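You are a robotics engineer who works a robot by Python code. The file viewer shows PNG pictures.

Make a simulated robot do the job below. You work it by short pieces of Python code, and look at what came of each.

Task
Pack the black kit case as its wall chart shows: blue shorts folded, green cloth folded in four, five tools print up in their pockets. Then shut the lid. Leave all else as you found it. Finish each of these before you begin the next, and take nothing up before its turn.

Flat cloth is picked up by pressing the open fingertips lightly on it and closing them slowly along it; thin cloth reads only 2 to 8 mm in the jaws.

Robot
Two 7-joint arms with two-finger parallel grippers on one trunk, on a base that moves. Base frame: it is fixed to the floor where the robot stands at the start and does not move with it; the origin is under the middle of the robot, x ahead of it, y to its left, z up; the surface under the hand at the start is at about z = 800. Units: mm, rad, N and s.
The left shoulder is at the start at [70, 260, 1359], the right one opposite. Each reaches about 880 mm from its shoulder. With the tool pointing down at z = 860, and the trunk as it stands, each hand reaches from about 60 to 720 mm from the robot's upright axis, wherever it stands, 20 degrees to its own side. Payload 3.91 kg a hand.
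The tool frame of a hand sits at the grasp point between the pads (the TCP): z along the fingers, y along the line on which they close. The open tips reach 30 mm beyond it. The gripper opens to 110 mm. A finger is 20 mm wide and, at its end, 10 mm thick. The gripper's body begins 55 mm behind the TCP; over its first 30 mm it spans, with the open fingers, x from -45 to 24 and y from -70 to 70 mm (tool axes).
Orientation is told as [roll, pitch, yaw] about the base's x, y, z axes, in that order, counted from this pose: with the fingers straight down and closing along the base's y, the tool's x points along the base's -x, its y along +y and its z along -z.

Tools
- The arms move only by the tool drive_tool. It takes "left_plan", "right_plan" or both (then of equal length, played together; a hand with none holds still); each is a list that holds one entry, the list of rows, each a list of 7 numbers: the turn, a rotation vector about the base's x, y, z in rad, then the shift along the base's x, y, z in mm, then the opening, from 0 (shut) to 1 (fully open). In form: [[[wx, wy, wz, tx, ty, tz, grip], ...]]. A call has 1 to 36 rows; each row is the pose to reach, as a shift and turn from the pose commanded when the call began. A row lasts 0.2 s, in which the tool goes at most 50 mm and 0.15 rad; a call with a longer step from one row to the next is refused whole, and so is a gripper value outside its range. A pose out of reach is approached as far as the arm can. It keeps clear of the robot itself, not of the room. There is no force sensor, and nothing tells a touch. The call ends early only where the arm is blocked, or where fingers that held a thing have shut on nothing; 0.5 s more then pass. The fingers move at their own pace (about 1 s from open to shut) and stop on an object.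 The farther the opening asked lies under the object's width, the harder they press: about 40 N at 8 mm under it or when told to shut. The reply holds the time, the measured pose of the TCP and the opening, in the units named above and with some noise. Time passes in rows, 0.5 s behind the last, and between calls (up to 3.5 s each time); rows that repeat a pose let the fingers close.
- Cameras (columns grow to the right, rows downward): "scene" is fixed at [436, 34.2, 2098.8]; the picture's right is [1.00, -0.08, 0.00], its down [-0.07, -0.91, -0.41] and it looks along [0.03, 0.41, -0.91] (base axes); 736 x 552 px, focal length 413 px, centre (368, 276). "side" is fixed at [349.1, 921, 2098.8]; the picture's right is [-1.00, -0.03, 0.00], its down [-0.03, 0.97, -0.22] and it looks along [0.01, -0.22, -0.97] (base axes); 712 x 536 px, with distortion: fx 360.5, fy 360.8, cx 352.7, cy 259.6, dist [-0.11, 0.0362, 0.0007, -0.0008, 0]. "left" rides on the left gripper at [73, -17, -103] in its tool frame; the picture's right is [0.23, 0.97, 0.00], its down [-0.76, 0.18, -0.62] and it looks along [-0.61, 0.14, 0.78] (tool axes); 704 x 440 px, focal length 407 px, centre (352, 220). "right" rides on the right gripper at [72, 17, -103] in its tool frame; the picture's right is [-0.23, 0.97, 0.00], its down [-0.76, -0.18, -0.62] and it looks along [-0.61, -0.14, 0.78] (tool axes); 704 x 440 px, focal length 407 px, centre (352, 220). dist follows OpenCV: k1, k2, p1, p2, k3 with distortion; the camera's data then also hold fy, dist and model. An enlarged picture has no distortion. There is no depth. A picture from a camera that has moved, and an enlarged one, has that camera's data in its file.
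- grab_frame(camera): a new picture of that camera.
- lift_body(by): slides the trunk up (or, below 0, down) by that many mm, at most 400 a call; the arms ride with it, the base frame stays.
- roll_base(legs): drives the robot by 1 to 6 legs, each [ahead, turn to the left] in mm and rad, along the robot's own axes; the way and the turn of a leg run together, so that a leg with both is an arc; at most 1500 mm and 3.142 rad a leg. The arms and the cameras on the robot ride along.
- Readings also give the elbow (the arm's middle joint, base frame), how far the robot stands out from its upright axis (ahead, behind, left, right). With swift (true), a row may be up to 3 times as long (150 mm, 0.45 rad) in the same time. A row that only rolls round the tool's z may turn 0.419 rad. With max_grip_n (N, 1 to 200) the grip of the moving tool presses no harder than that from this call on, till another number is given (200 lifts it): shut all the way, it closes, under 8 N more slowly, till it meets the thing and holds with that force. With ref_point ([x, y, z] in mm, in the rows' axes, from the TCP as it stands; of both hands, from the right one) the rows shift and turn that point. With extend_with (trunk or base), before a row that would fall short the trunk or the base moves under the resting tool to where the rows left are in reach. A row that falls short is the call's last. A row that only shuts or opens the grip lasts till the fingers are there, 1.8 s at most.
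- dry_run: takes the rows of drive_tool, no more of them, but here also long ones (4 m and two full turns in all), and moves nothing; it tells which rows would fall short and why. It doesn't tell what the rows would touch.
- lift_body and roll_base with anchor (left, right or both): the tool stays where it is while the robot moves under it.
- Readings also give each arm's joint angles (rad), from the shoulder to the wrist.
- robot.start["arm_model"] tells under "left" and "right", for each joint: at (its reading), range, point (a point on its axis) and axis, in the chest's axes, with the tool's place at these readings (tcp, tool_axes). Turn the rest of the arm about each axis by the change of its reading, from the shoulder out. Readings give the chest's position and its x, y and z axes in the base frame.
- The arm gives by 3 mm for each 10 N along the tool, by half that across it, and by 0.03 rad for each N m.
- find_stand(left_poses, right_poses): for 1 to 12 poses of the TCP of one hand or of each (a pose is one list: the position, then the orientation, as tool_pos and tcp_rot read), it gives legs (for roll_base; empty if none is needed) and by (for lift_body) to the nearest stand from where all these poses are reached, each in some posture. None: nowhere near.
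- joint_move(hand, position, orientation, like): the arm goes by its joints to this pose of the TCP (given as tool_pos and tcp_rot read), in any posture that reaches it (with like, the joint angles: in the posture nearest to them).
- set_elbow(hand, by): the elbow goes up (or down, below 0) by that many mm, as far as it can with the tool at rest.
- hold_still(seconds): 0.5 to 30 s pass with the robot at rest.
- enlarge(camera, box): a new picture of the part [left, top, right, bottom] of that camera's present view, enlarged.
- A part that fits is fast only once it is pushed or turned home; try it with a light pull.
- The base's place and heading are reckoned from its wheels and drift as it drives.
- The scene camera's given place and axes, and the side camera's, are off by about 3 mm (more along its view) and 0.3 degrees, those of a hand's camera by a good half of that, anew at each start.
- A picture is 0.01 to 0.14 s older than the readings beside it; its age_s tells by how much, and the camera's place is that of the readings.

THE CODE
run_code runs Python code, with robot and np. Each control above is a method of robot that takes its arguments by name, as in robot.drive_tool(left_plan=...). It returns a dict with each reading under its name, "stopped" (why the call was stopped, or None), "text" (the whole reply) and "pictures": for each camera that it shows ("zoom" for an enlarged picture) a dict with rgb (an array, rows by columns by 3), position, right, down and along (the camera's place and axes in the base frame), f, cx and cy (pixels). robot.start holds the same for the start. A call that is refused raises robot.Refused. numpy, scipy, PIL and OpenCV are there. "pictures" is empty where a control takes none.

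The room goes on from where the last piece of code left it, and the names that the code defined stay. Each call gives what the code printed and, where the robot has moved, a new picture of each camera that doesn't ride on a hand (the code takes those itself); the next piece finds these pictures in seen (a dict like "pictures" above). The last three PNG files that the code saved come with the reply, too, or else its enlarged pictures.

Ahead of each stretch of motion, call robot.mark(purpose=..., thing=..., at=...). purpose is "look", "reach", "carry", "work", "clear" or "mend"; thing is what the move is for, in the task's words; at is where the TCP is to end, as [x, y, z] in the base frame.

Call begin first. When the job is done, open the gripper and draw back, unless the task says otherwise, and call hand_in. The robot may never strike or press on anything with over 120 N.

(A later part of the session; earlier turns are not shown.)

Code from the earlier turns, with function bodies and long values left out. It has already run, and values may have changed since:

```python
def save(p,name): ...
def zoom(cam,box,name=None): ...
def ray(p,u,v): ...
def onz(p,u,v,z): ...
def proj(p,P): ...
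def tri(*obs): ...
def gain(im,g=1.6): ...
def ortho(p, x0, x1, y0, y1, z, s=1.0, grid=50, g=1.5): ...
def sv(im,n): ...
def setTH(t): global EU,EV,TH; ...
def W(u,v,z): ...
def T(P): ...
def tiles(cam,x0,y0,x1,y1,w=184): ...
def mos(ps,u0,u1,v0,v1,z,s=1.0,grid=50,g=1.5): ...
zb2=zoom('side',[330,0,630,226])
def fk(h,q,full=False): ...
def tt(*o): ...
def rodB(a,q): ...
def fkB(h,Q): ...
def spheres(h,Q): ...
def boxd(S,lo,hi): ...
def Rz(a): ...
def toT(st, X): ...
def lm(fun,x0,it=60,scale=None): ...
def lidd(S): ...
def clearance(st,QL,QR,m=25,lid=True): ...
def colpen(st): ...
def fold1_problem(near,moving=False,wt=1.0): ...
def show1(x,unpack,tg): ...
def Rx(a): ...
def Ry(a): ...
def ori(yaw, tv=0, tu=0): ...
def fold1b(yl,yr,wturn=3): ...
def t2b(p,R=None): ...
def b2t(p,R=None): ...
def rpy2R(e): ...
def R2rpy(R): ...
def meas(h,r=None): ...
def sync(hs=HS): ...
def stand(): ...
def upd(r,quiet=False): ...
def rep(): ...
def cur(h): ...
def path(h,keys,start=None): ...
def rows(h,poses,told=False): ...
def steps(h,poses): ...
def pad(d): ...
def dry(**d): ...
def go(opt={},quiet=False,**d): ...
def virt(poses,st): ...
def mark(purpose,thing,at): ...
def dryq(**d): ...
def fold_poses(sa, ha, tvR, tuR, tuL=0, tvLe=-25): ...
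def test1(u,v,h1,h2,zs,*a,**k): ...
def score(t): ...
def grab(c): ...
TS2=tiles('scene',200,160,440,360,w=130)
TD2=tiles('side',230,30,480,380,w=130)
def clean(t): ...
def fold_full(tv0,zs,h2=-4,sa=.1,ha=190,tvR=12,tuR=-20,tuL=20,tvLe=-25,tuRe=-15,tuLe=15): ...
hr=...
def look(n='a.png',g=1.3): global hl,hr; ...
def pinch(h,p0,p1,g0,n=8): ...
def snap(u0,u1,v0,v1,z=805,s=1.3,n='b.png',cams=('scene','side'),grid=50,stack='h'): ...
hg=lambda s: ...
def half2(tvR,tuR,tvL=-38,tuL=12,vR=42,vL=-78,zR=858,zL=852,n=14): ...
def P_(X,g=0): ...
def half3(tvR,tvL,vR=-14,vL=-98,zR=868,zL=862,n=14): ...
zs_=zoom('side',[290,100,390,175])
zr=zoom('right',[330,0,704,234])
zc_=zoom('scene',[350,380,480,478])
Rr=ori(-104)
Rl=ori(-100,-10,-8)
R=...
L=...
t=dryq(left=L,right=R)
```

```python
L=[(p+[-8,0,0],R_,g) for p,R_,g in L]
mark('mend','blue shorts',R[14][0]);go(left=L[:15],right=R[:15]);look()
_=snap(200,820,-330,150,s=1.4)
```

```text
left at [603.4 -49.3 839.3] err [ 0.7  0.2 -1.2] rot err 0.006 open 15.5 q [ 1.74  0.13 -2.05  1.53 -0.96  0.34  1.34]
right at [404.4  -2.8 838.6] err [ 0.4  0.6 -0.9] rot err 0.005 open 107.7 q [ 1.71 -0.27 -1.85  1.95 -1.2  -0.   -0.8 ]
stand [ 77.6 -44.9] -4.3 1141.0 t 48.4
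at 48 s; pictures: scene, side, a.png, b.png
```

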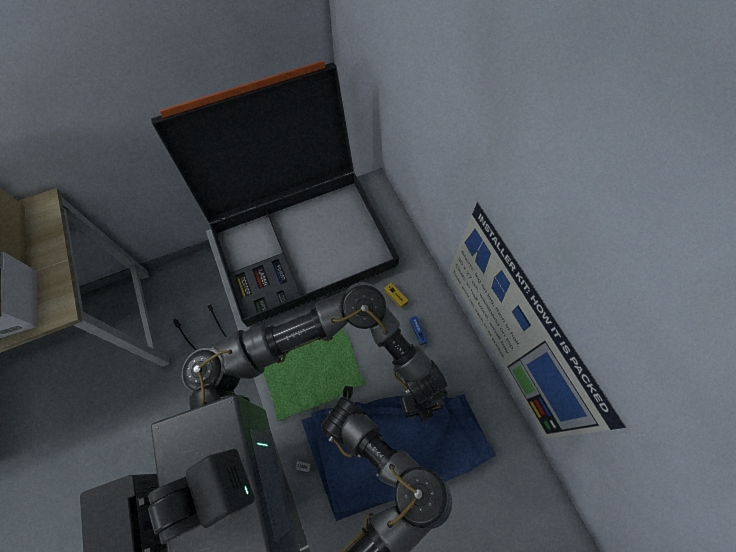

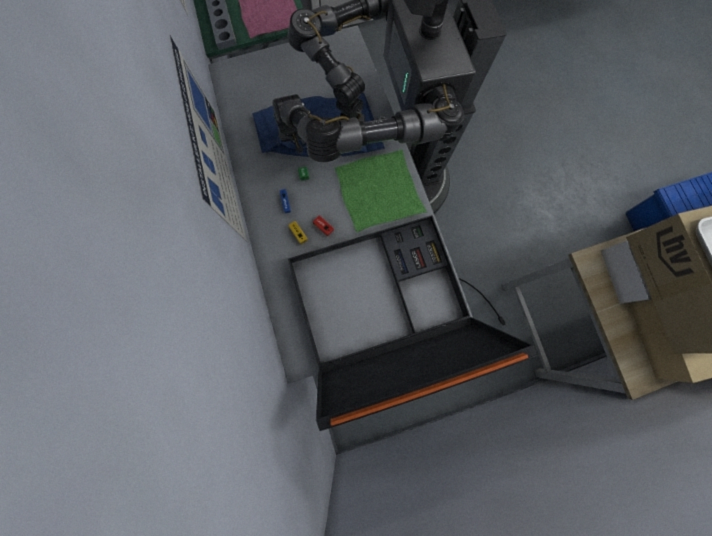

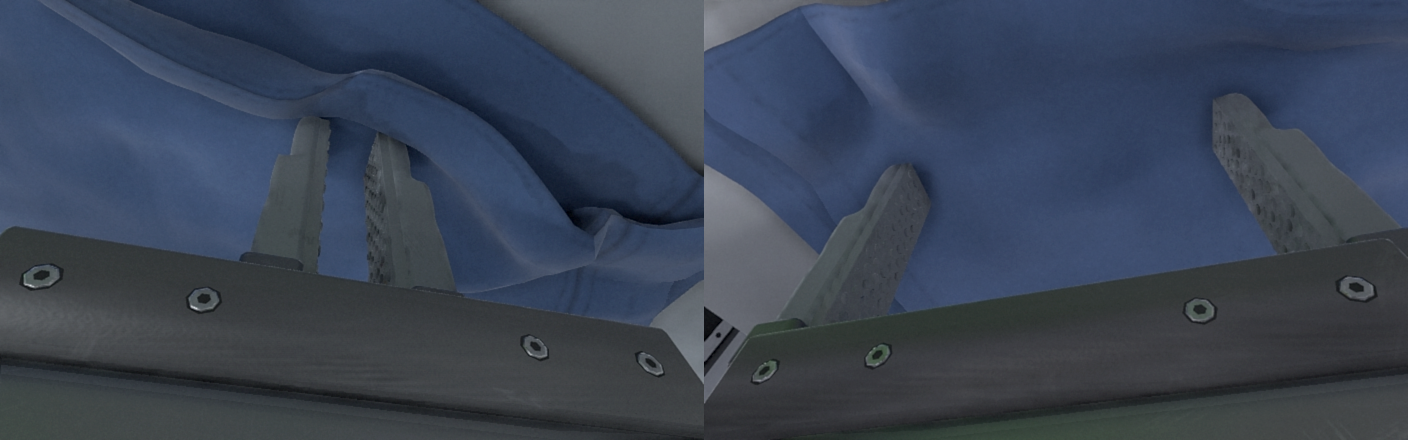

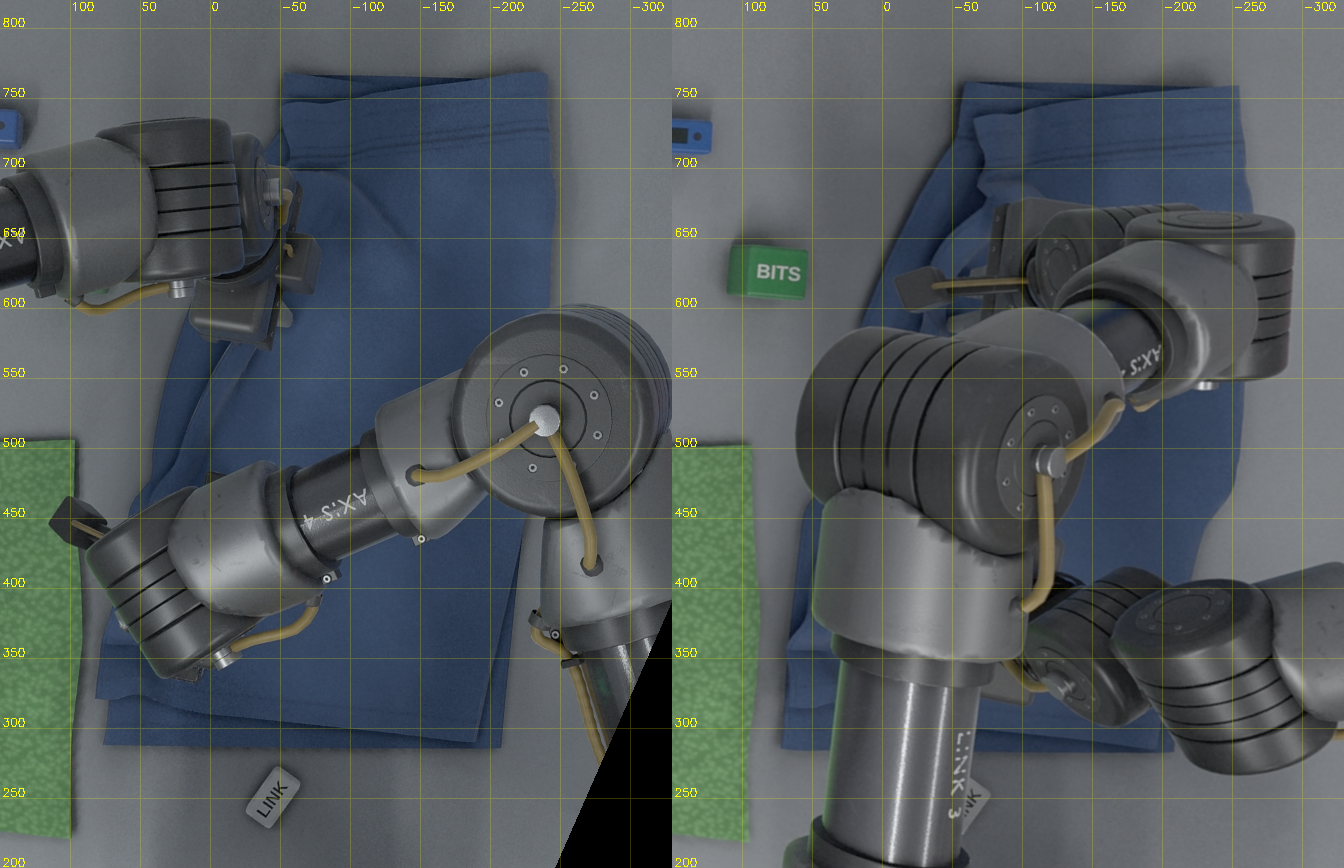

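```python
L=path('left',[(4,(604,-10,840.5)),(7,(602,18,850)),(12,(560,30,915),ori(-90,-8,0),70)])
R=path('right',[(3,(406,0,875)),(12,(522,-212,915),ori(-90),70)])
t=dryq(left=L,right=R);print(clean(t),steps('left',L),steps('right',R))
if 'every row' in t:
    mark('mend','blue shorts',L[-1][0]);go(left=L,right=R);look()
    _=snap(200,820,-330,150,s=1.4)
```

```text
every row is in reach (np.float64(22.2), np.float64(0.046)) (np.float64(45.8), np.float64(0.023))
left at [560.4  30.6 914.3] err [ 0.4  0.6 -0.7] rot err 0.003 open 70.1 q [ 1.92  0.37 -1.97  1.99 -1.05  0.18  1.69]
right at [ 522.2 -212.   914. ] err [ 0.2 -0.  -1. ] rot err 0.005 open 69.7 q [ 1.88  0.33 -1.89  2.04 -1.25  0.18 -1.53]
stand [ 77.6 -44.9] -4.3 1143.2 t 51.3
at 51 s; pictures: scene, side, a.png, b.png
```

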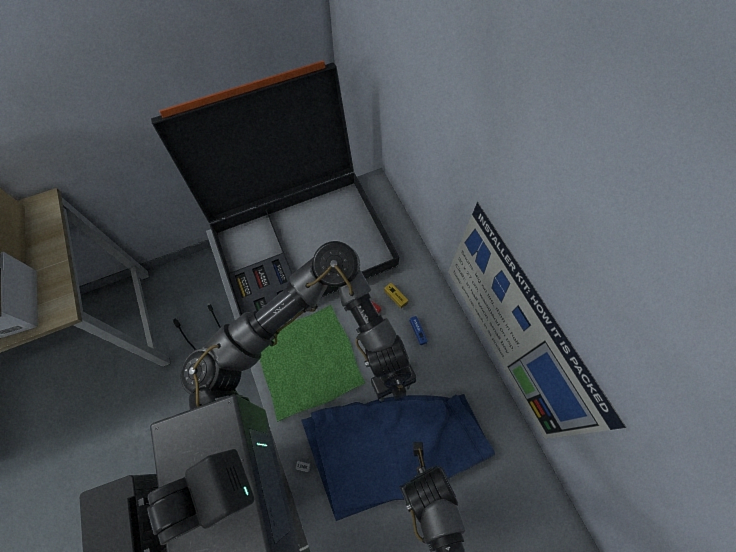

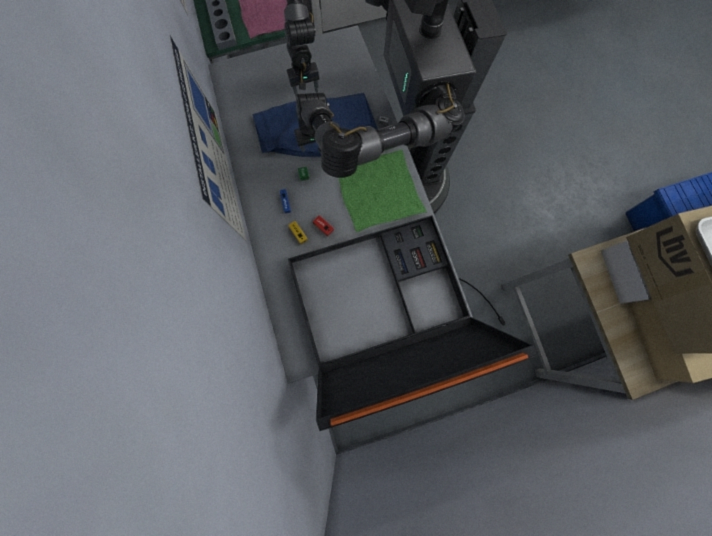

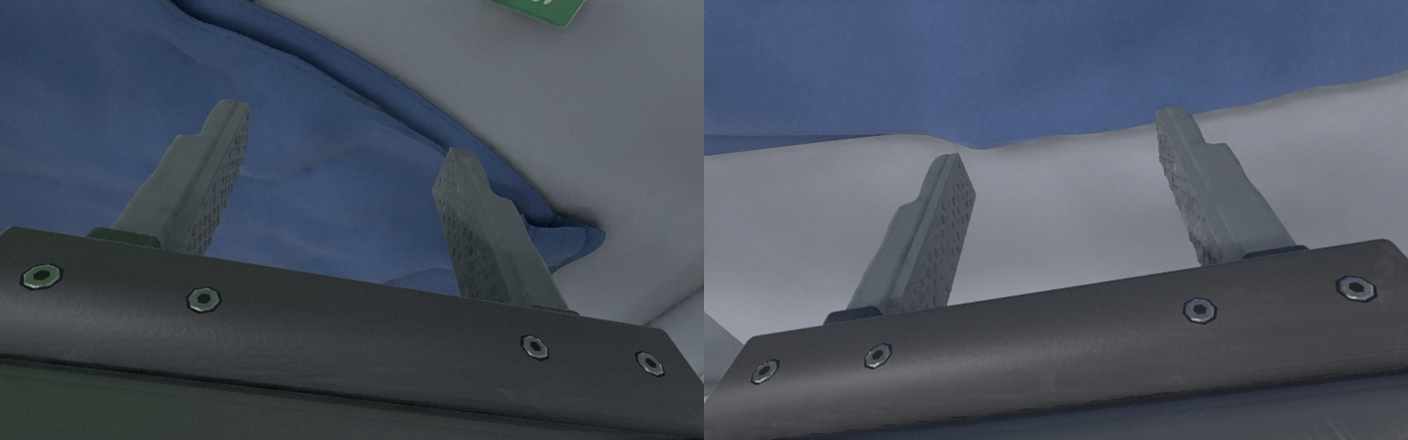

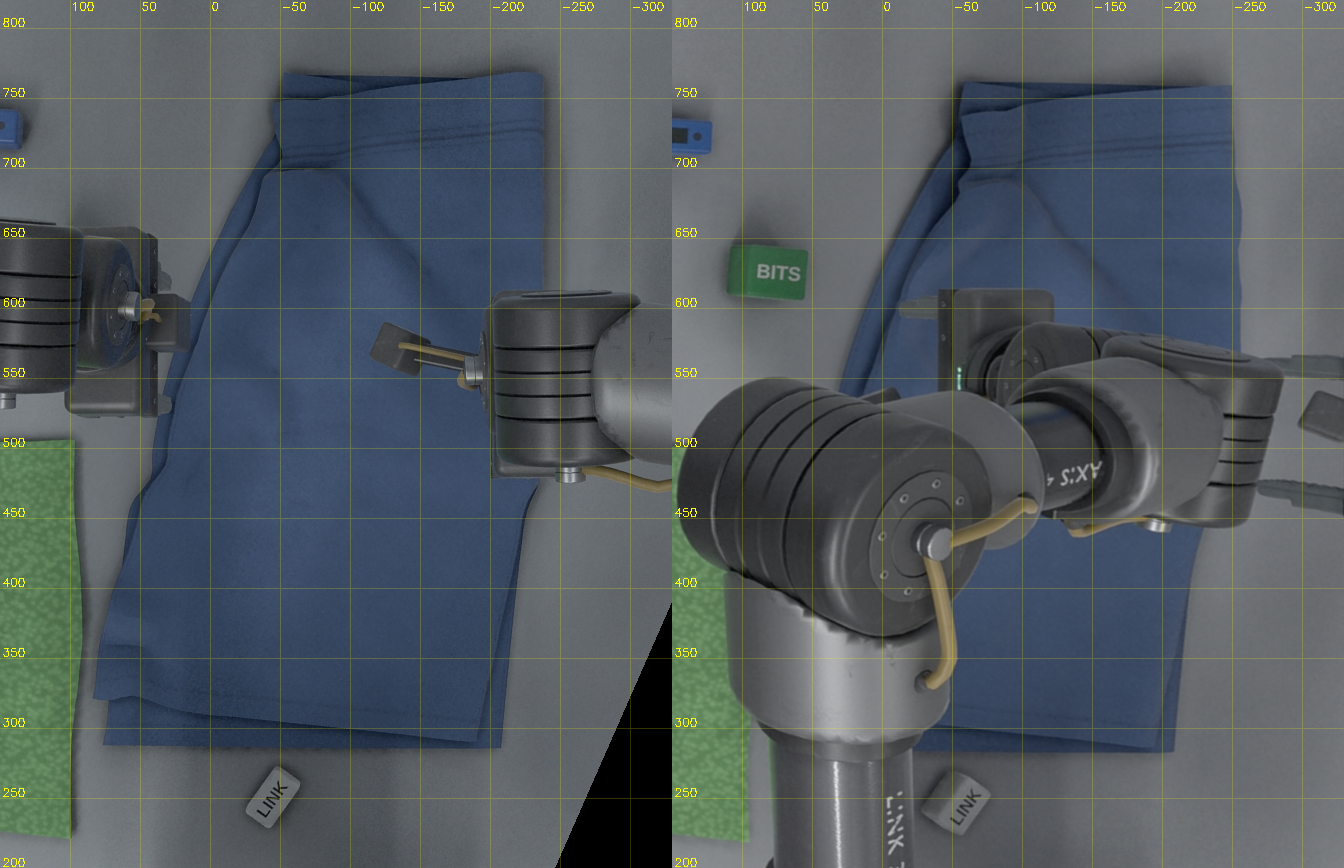

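```python
sv(np.hstack([mos(TS2,180,800,370,850,880,1.5,50,2.0),mos(TD2,180,800,370,850,880,1.5,50,2.0)]),'a.png')
sv(np.hstack([mos(TS2,180,800,370,850,805,1.5,50,2.0),mos(TD2,180,800,370,850,805,1.5,50,2.0)]),'b.png')
```

```text
at 51 s; pictures: a.png, b.png
```

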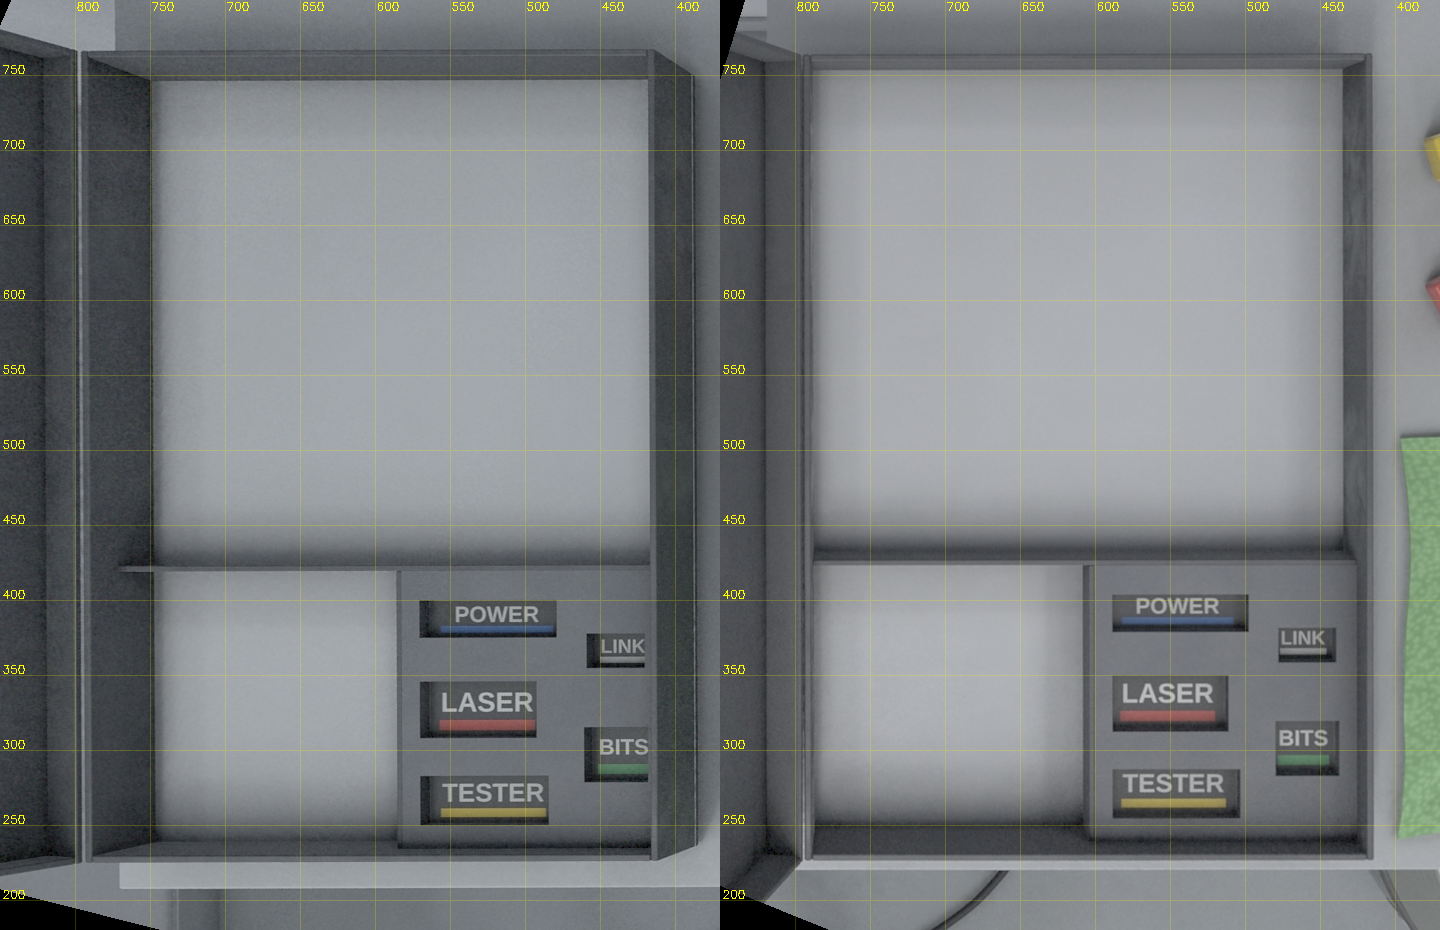

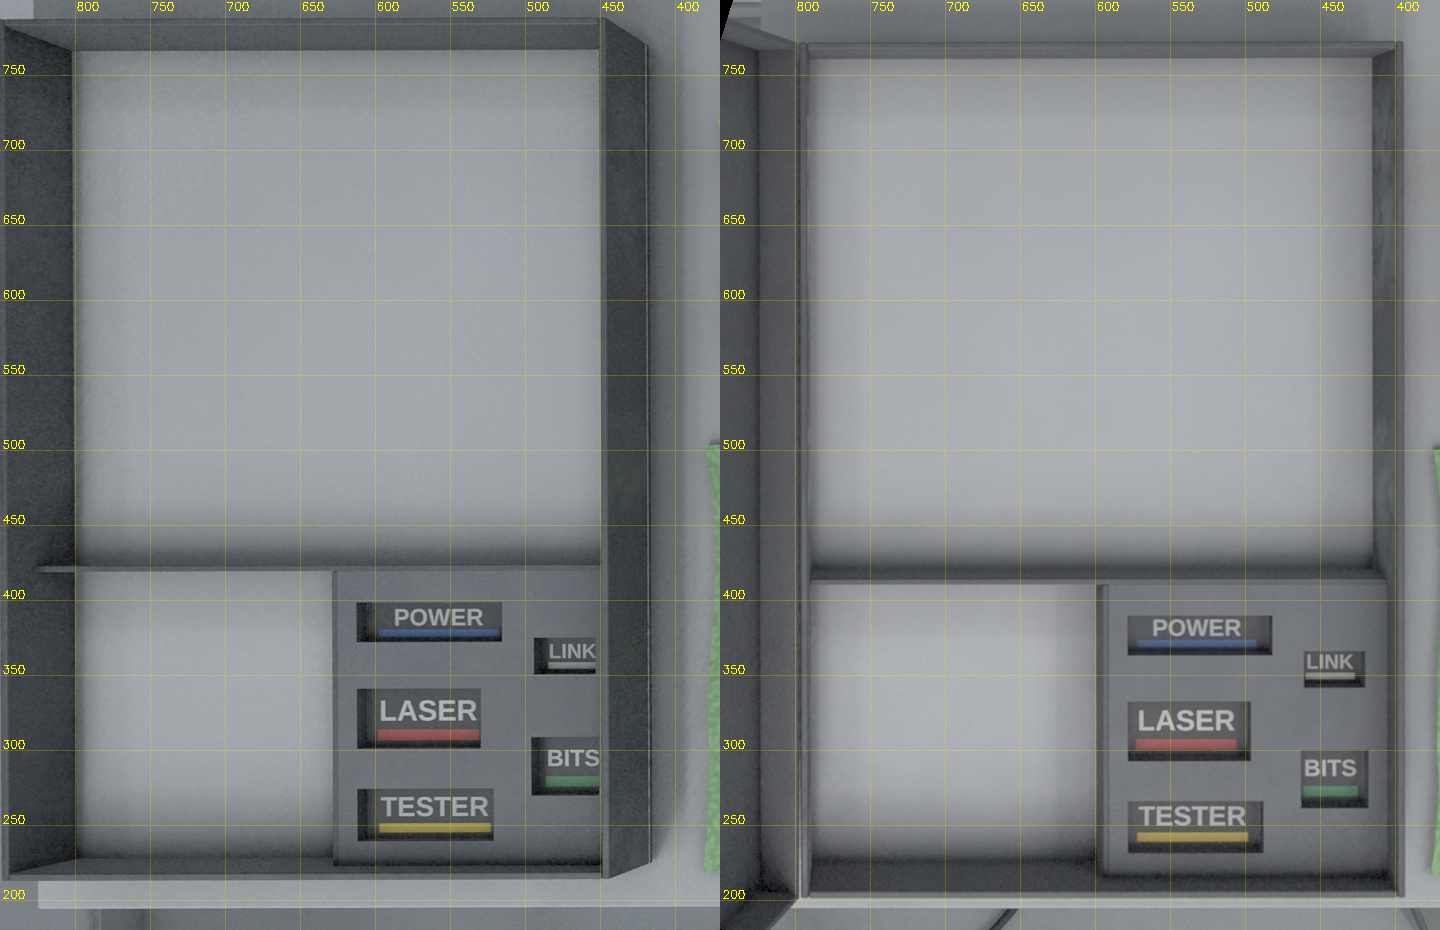

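```python
print('sleeve',onz(zb2,455,66,1445).round(),onz(zb2,517,66,1445).round())
def layB(u,v,h,zs,t0=25,t1=45,tvL=5,vR=479,vL=676):
    s=stand();A=s.copy();A[3]=zs;B=np.array([u,v,np.radians(h),zs])
    L=[((533,-8,900),ori(-90)),((533,-8,1160),ori(-90,0,10))];R=[((533,-205,900),ori(-90)),((533,-205,1160),ori(-90,0,10))]
    for uu,z,t in ((700,1155,t0),(705,1075,t0),(600,960,(t0+t1)/2),(480,850,t1),(455,900,t1)):
        L.append(((uu,vL,z),ori(-90,tvL,t)));R.append(((uu,vR,z),ori(-90,0,t)))
    sts=np.array([A]*2+[B]*5)
    return clean(dryq(left=virt(P_(L),sts),right=virt(P_(R),sts)))
for a in ((115,245,38,1220),(115,245,30,1220),(90,245,38,1220),(60,245,35,1220),(115,200,40,1220),(60,245,35,1300),(90,245,35,1300),(30,250,32,1250)):
    print(a,layB(*a))
```

```text
sleeve [ -39.  181. 1445.] [-103.  179. 1445.]
(115, 245, 38, 1220) right hand would fall short: row 6, 7 (row 6: joint 2, 5 at its end (1 is at the shoulder); short by 56.0 mm and 0.07 rad; the last pose is in reach with the trunk moved by 200.0 mm)
(115, 245, 30, 1220) right hand would fall short: row 6, 7 (row 6: joint 2, 5 at its end (1 is at the shoulder); short by 86.0 mm and 0.105 rad; the last pose is in reach with the trunk moved by 150.0 mm)
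(90, 245, 38, 1220) right hand would fall short: row 6, 7 (row 6: joint 2, 5 at its end (1 is at the shoulder); short by 35.0 mm and 0.035 rad; the last pose is in reach with the trunk moved by 150.0 mm)
(60, 245, 35, 1220) left hand would fall short: row 3, 4 (row 3: joint 3 at its end (1 is at the shoulder); short by 10.0 mm and 0.017 rad; another posture of the arm reaches the last pose)
right hand would fall short: row 6, 7 (row 6: joint 2, 5 at its end (1 is at the shoulder); short by 21.0 mm and 0.035 rad; the last pose is in reach with the trunk moved by 150.0 mm)
(115, 200, 40, 1220) right hand would fall short: row 6, 7 (row 6: joint 2, 5 at its end (1 is at the shoulder); short by 57.0 mm and 0.07 rad; the last pose is in reach with the trunk moved by 150.0 mm)
(60, 245, 35, 1300) right hand would fall short: row 6, 7 (row 6: joint 2, 5 at its end (1 is at the shoulder); short by 16.0 mm and 0.017 rad; the last pose is in reach with the trunk moved by 50.0 mm)
(90, 245, 35, 1300) right hand would fall short: row 6, 7 (row 6: joint 2, 5 at its end (1 is at the shoulder); short by 45.0 mm and 0.07 rad; the last pose is in reach with the trunk moved by 50.0 mm)
(30, 250, 32, 1250) left hand would fall short: row 3, 4 (row 3: joint 3 at its end (1 is at the shoulder); short by 22.0 mm and 0.052 rad; another posture of the arm reaches the last pose)
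right hand would fall short: row 7 (row 7: joint 2, 5 at its end (1 is at the shoulder); short by 57.0 mm and 0.017 rad; the last pose is in reach with the trunk moved by 50.0 mm)
at 51 s; pictures: scene, side
```

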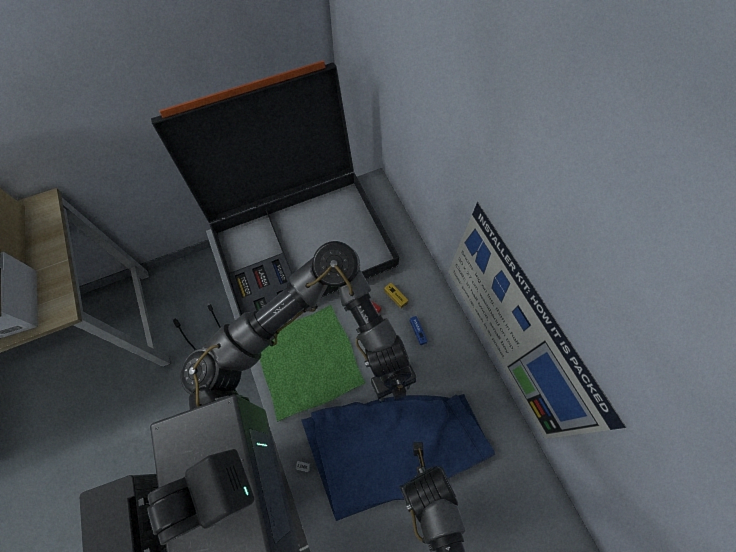

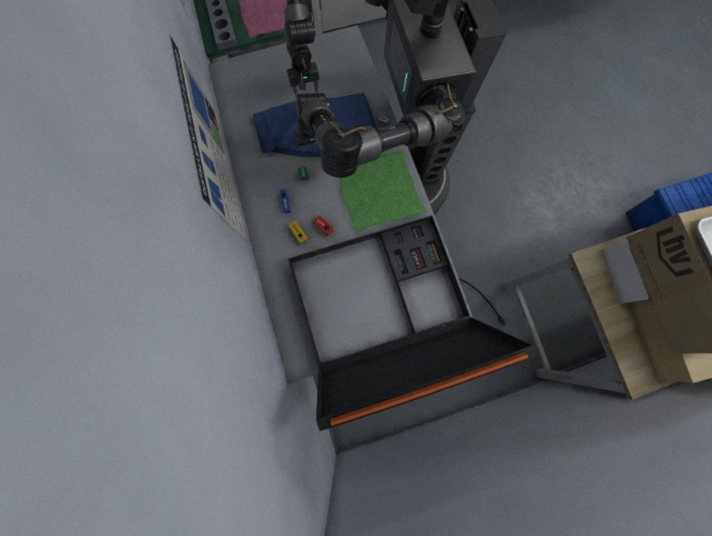

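```python
o,d=ray(zb2,371,320);print('sleeve bottom',(o+d*(180-o[1])/d[1]).round());o,d=ray(zb2,305,320);print((o+d*(180-o[1])/d[1]).round())
for a in ((80,245,36,1220),(70,245,32,1220),(60,245,35,1220),(70,215,38,1220),(45,245,32,1220),(70,245,28,1220),(70,245,32,1180),(70,245,32,1280),(30,250,30,1220)):
    print(a,layB(*a,t0=38,t1=25))
```

```text
sleeve bottom [-127.  180. 1005.]
[-24. 180. 999.]
(80, 245, 36, 1220) every row is in reach
(70, 245, 32, 1220) every row is in reach
(60, 245, 35, 1220) every row is in reach
(70, 215, 38, 1220) every row is in reach
(45, 245, 32, 1220) every row is in reach
(70, 245, 28, 1220) every row is in reach
(70, 245, 32, 1180) every row is in reach
(70, 245, 32, 1280) every row is in reach
(30, 250, 30, 1220) every row is in reach
at 51 s; pictures: scene, side
```

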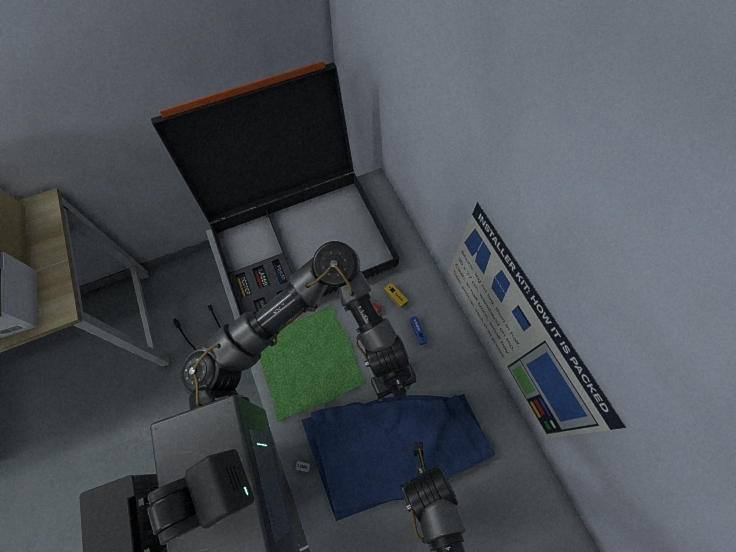

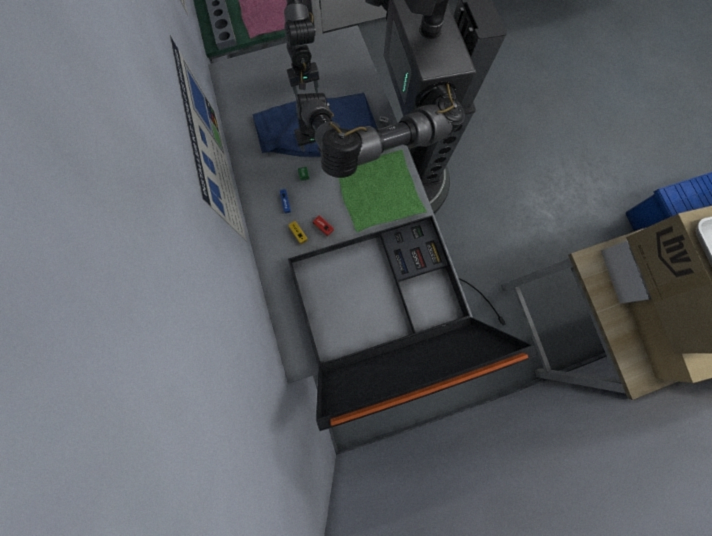

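```python
rep()
L=path('left',[(5,(533,-6,862),ori(-90),72),(8,(533,-6,835))]);R=path('right',[(5,(533,-207,862),ori(-90),72),(8,(533,-207,835))])
t=dryq(left=L,right=R);print(clean(t),steps('left',L),steps('right',R))
if 'every row' in t:
    mark('reach','blue shorts',R[-1][0]);go(left=L,right=R);look()
```

```text
left at [560.4  30.6 914.3] err [ 0.4  0.6 -0.7] rot err 0.003 open 70.1 q [ 1.92  0.37 -1.97  1.99 -1.05  0.18  1.69]
right at [ 522.2 -212.   914. ] err [ 0.2 -0.  -1. ] rot err 0.005 open 69.7 q [ 1.88  0.33 -1.89  2.04 -1.25  0.18 -1.53]
stand [ 77.6 -44.9] -4.3 1143.2 t 51.3
every row is in reach (np.float64(18.1), np.float64(0.028)) (np.float64(12.0), np.float64(0.0))
left at [533.1  -5.8 835. ] err [0.1 0.2 0. ] rot err 0.002 open 69.9 q [ 1.78  0.14 -2.05  1.92 -1.08  0.05  1.81]
right at [ 533.5 -206.   835.4] err [0.5 1.  0.4] rot err 0.002 open 69.9 q [ 1.74  0.28 -1.98  1.92 -1.18  0.03 -1.6 ]
stand [ 77.6 -44.9] -4.3 1142.9 t 53.4
at 53 s; pictures: scene, side, a.png
```

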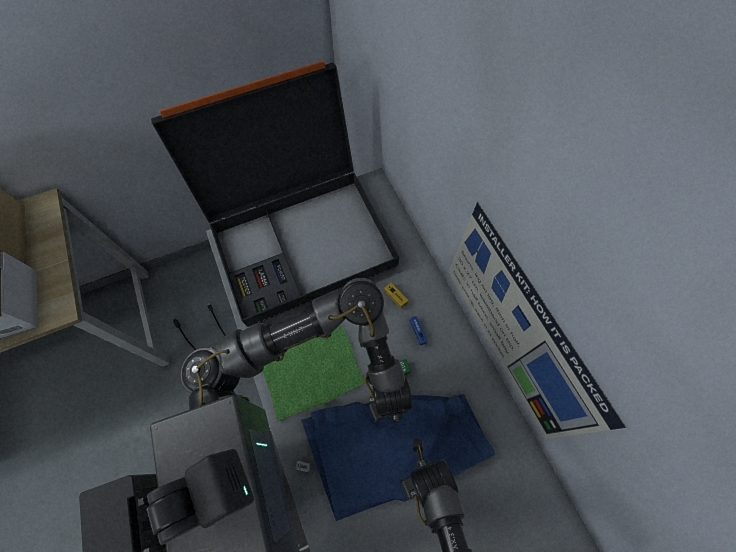

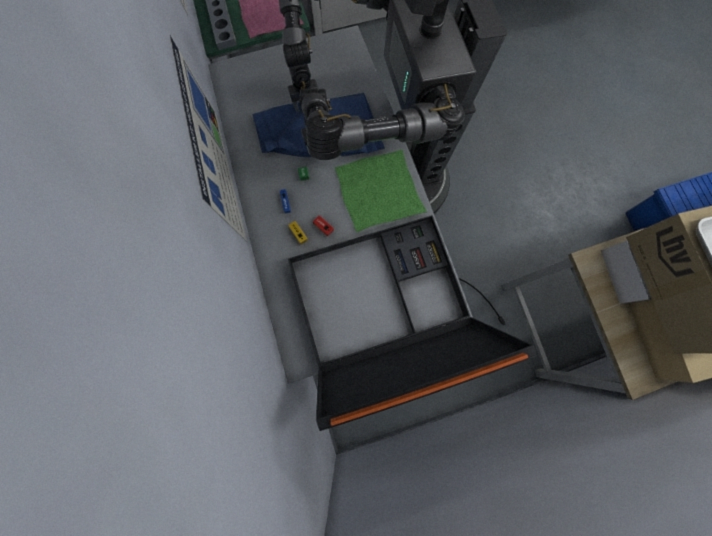

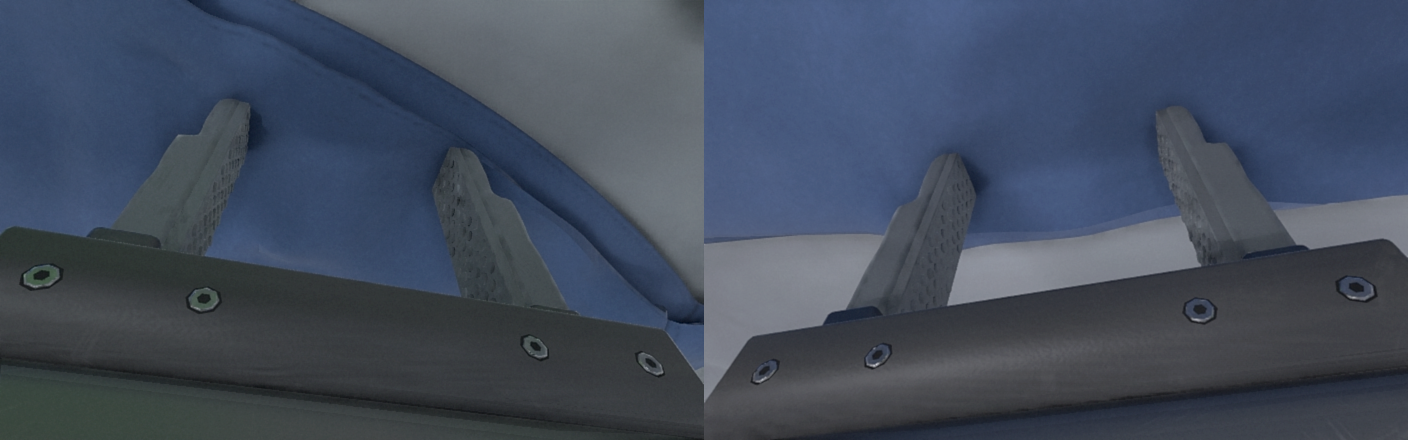

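```python
mark('work','blue shorts',(533,-207,832.5))
go(left=pinch('left',(533,-6,832.3),(533,-6,832.3),70,9),right=pinch('right',(533,-207,832.5),(533,-207,832.5),70,9));look()
_=snap(200,820,-330,150,s=1.4)
```

```text
left at [532.6  -6.1 834.7] err [-0.4 -0.1  2.4] rot err 0.007 open 9.2 q [ 1.78  0.14 -2.05  1.91 -1.08  0.06  1.8 ]
right at [ 532.8 -205.6  835. ] err [-0.2  1.4  2.5] rot err 0.005 open 8.8 q [ 1.73  0.28 -1.98  1.92 -1.17  0.02 -1.6 ]
stand [ 77.6 -44.9] -4.3 1142.8 t 62.8
at 63 s; pictures: scene, side, a.png, b.png
```

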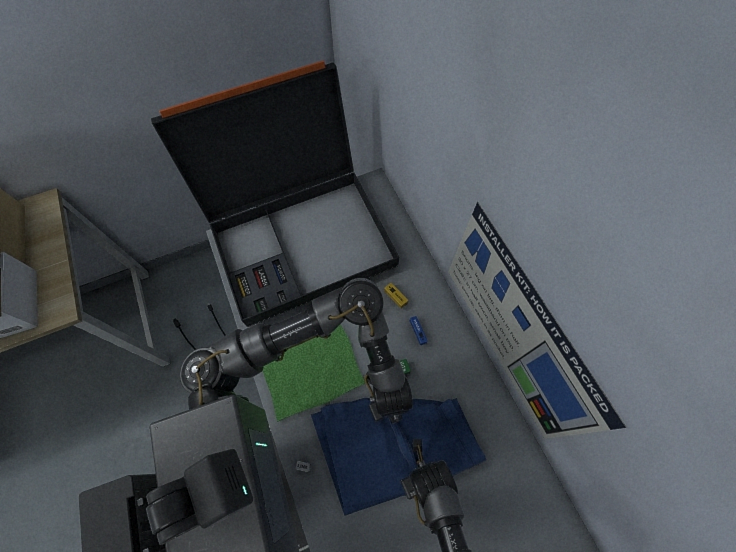

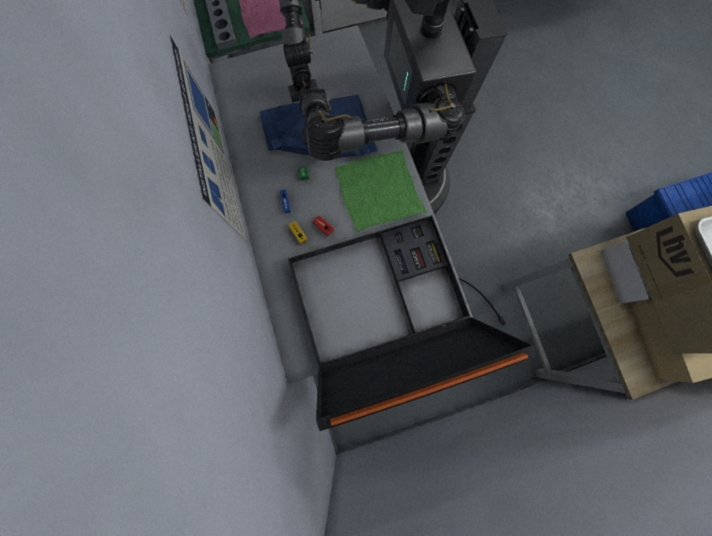

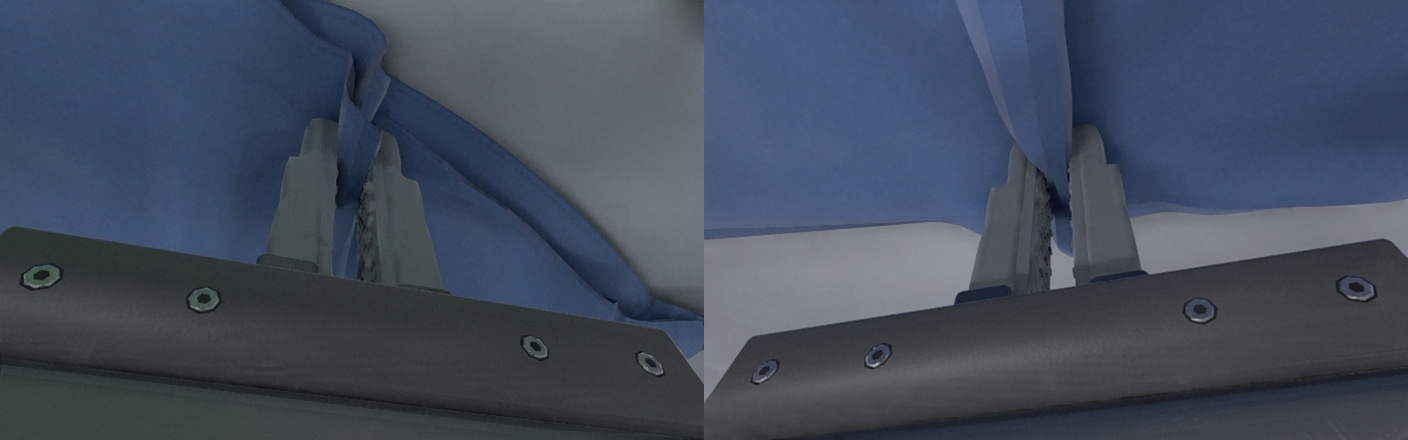

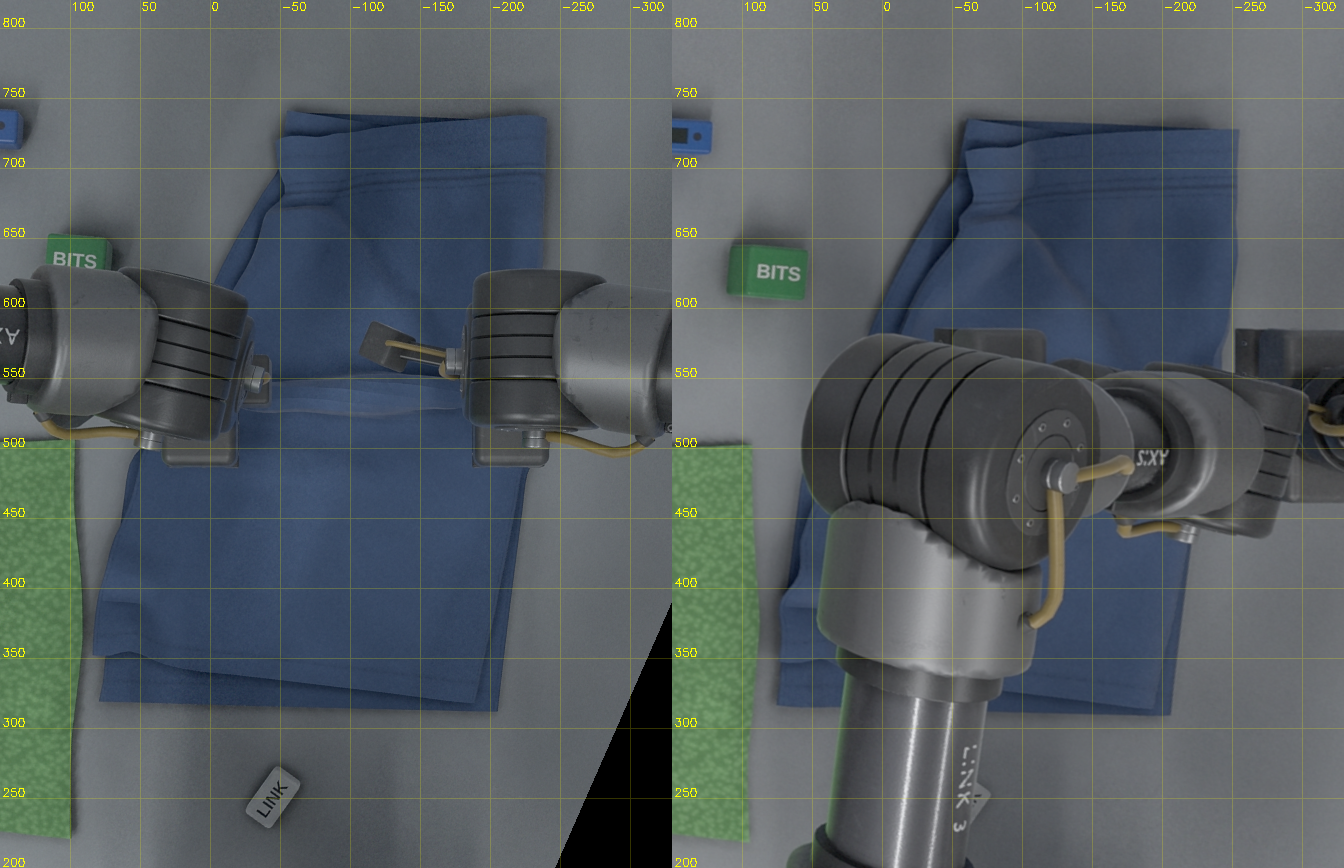

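```python
L=path('left',[(3,(533,-6,850)),(10,(533,-5,975))]);R=path('right',[(3,(533,-207,850)),(10,(533,-207,975))])
t=dryq(left=L,right=R);print(clean(t),steps('left',L),steps('right',R))
if 'every row' in t:
    mark('work','blue shorts',R[-1][0]);go(left=L,right=R);look()
    _=snap(300,760,-380,150,s=1.4)
```

```text
every row is in reach (np.float64(25.2), np.float64(0.0)) (np.float64(25.2), np.float64(0.0))
left at [533.2  -5.  974.1] err [ 0.2  0.  -0.9] rot err 0.005 open 8.8 q [ 2.06  0.2  -1.9   1.98 -1.17  0.36  1.84]
right at [ 533.1 -206.3  974.1] err [ 0.1  0.7 -0.9] rot err 0.004 open 8.4 q [ 2.05  0.31 -1.91  2.   -1.21  0.34 -1.55]
stand [ 77.6 -44.9] -4.3 1141.8 t 65.3
at 67 s; pictures: scene, side, a.png, b.png
```

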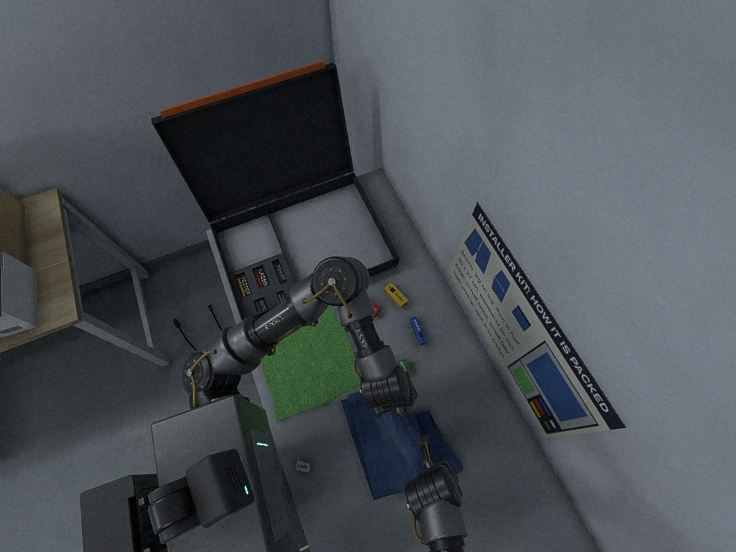

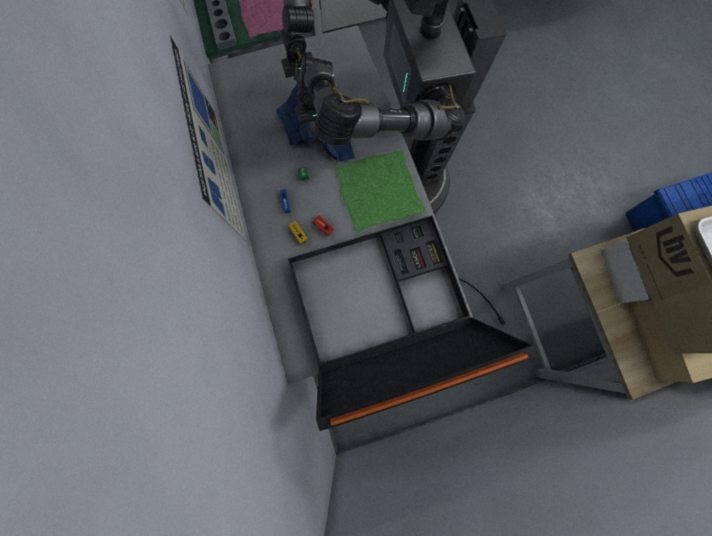

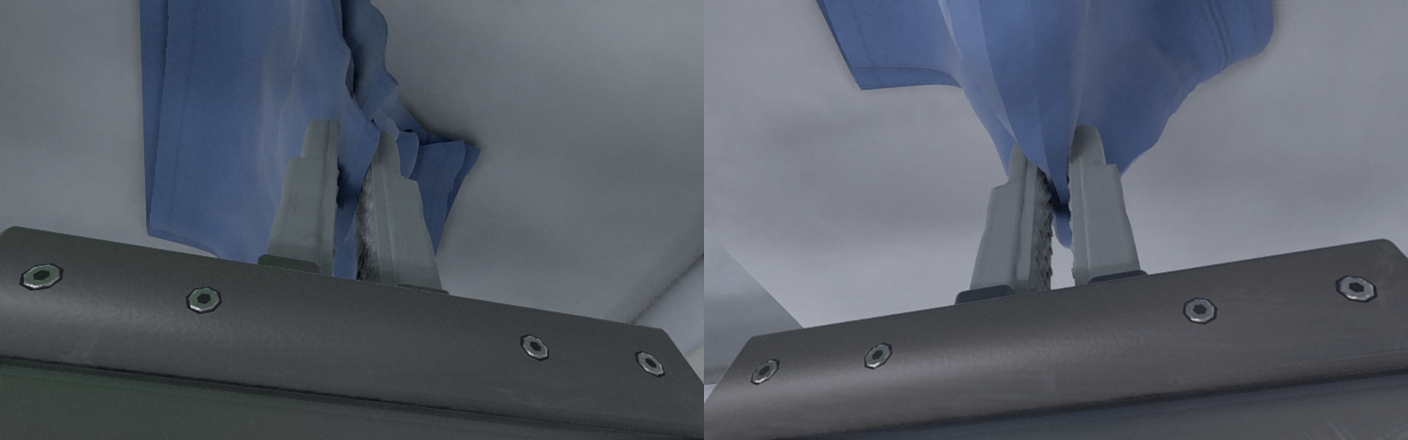

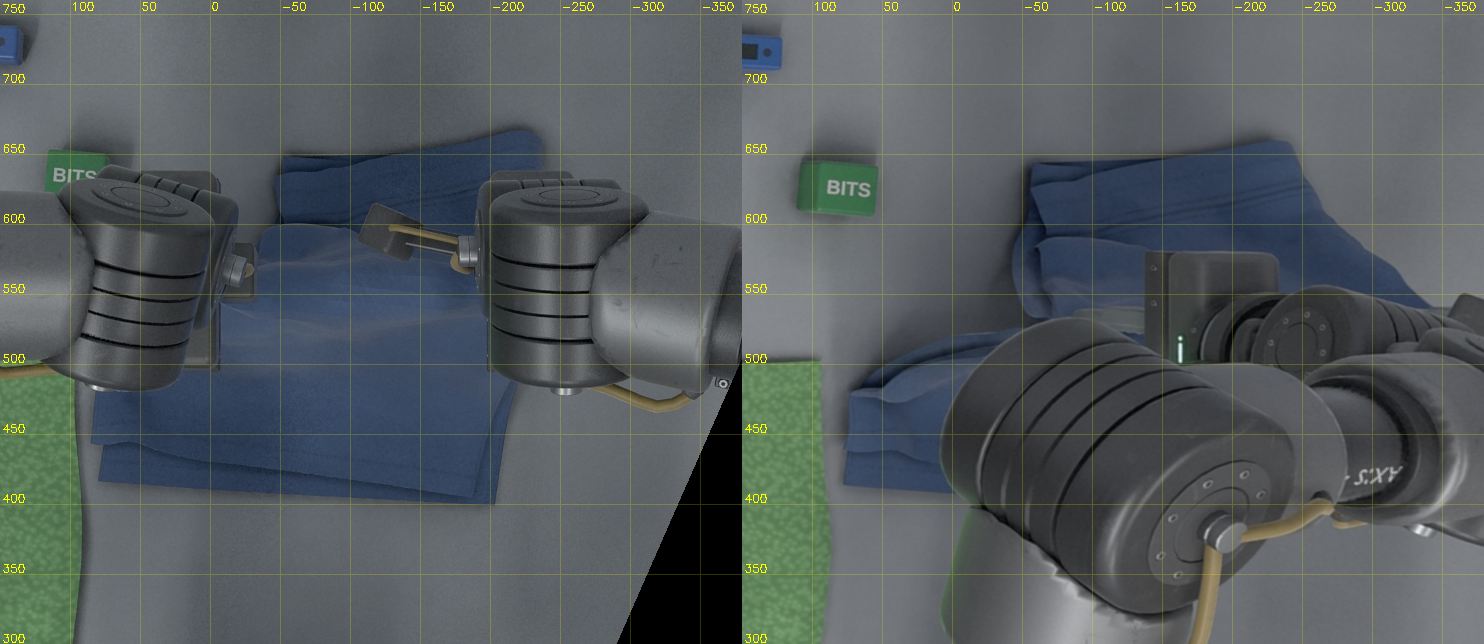

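```python
mark('carry','blue shorts',(533,-207,1187))
r=robot.lift_body(by=212.0);upd(r,True);sync();rep();look()
z_a=zoom('scene',[330,380,490,500]);z_b=zoom('side',[240,10,400,130])
sv(np.hstack([gain(z_a['rgb'],1.8)[:534],gain(z_b['rgb'],1.8)[:534]]),'b.png')
```

```text
left at [ 533.7   -4.9 1184.4] err [0. 0. 0.] rot err 0.000 open 8.8 q [ 2.06  0.2  -1.91  1.98 -1.16  0.35  1.84]
right at [ 534.2 -206.1 1185.2] err [0. 0. 0.] rot err 0.000 open 8.4 q [ 2.05  0.31 -1.91  1.99 -1.21  0.34 -1.55]
stand [ 77.6 -44.9] -4.3 1355.0 t 70.4
at 72 s; pictures: scene, side, a.png, b.png
```

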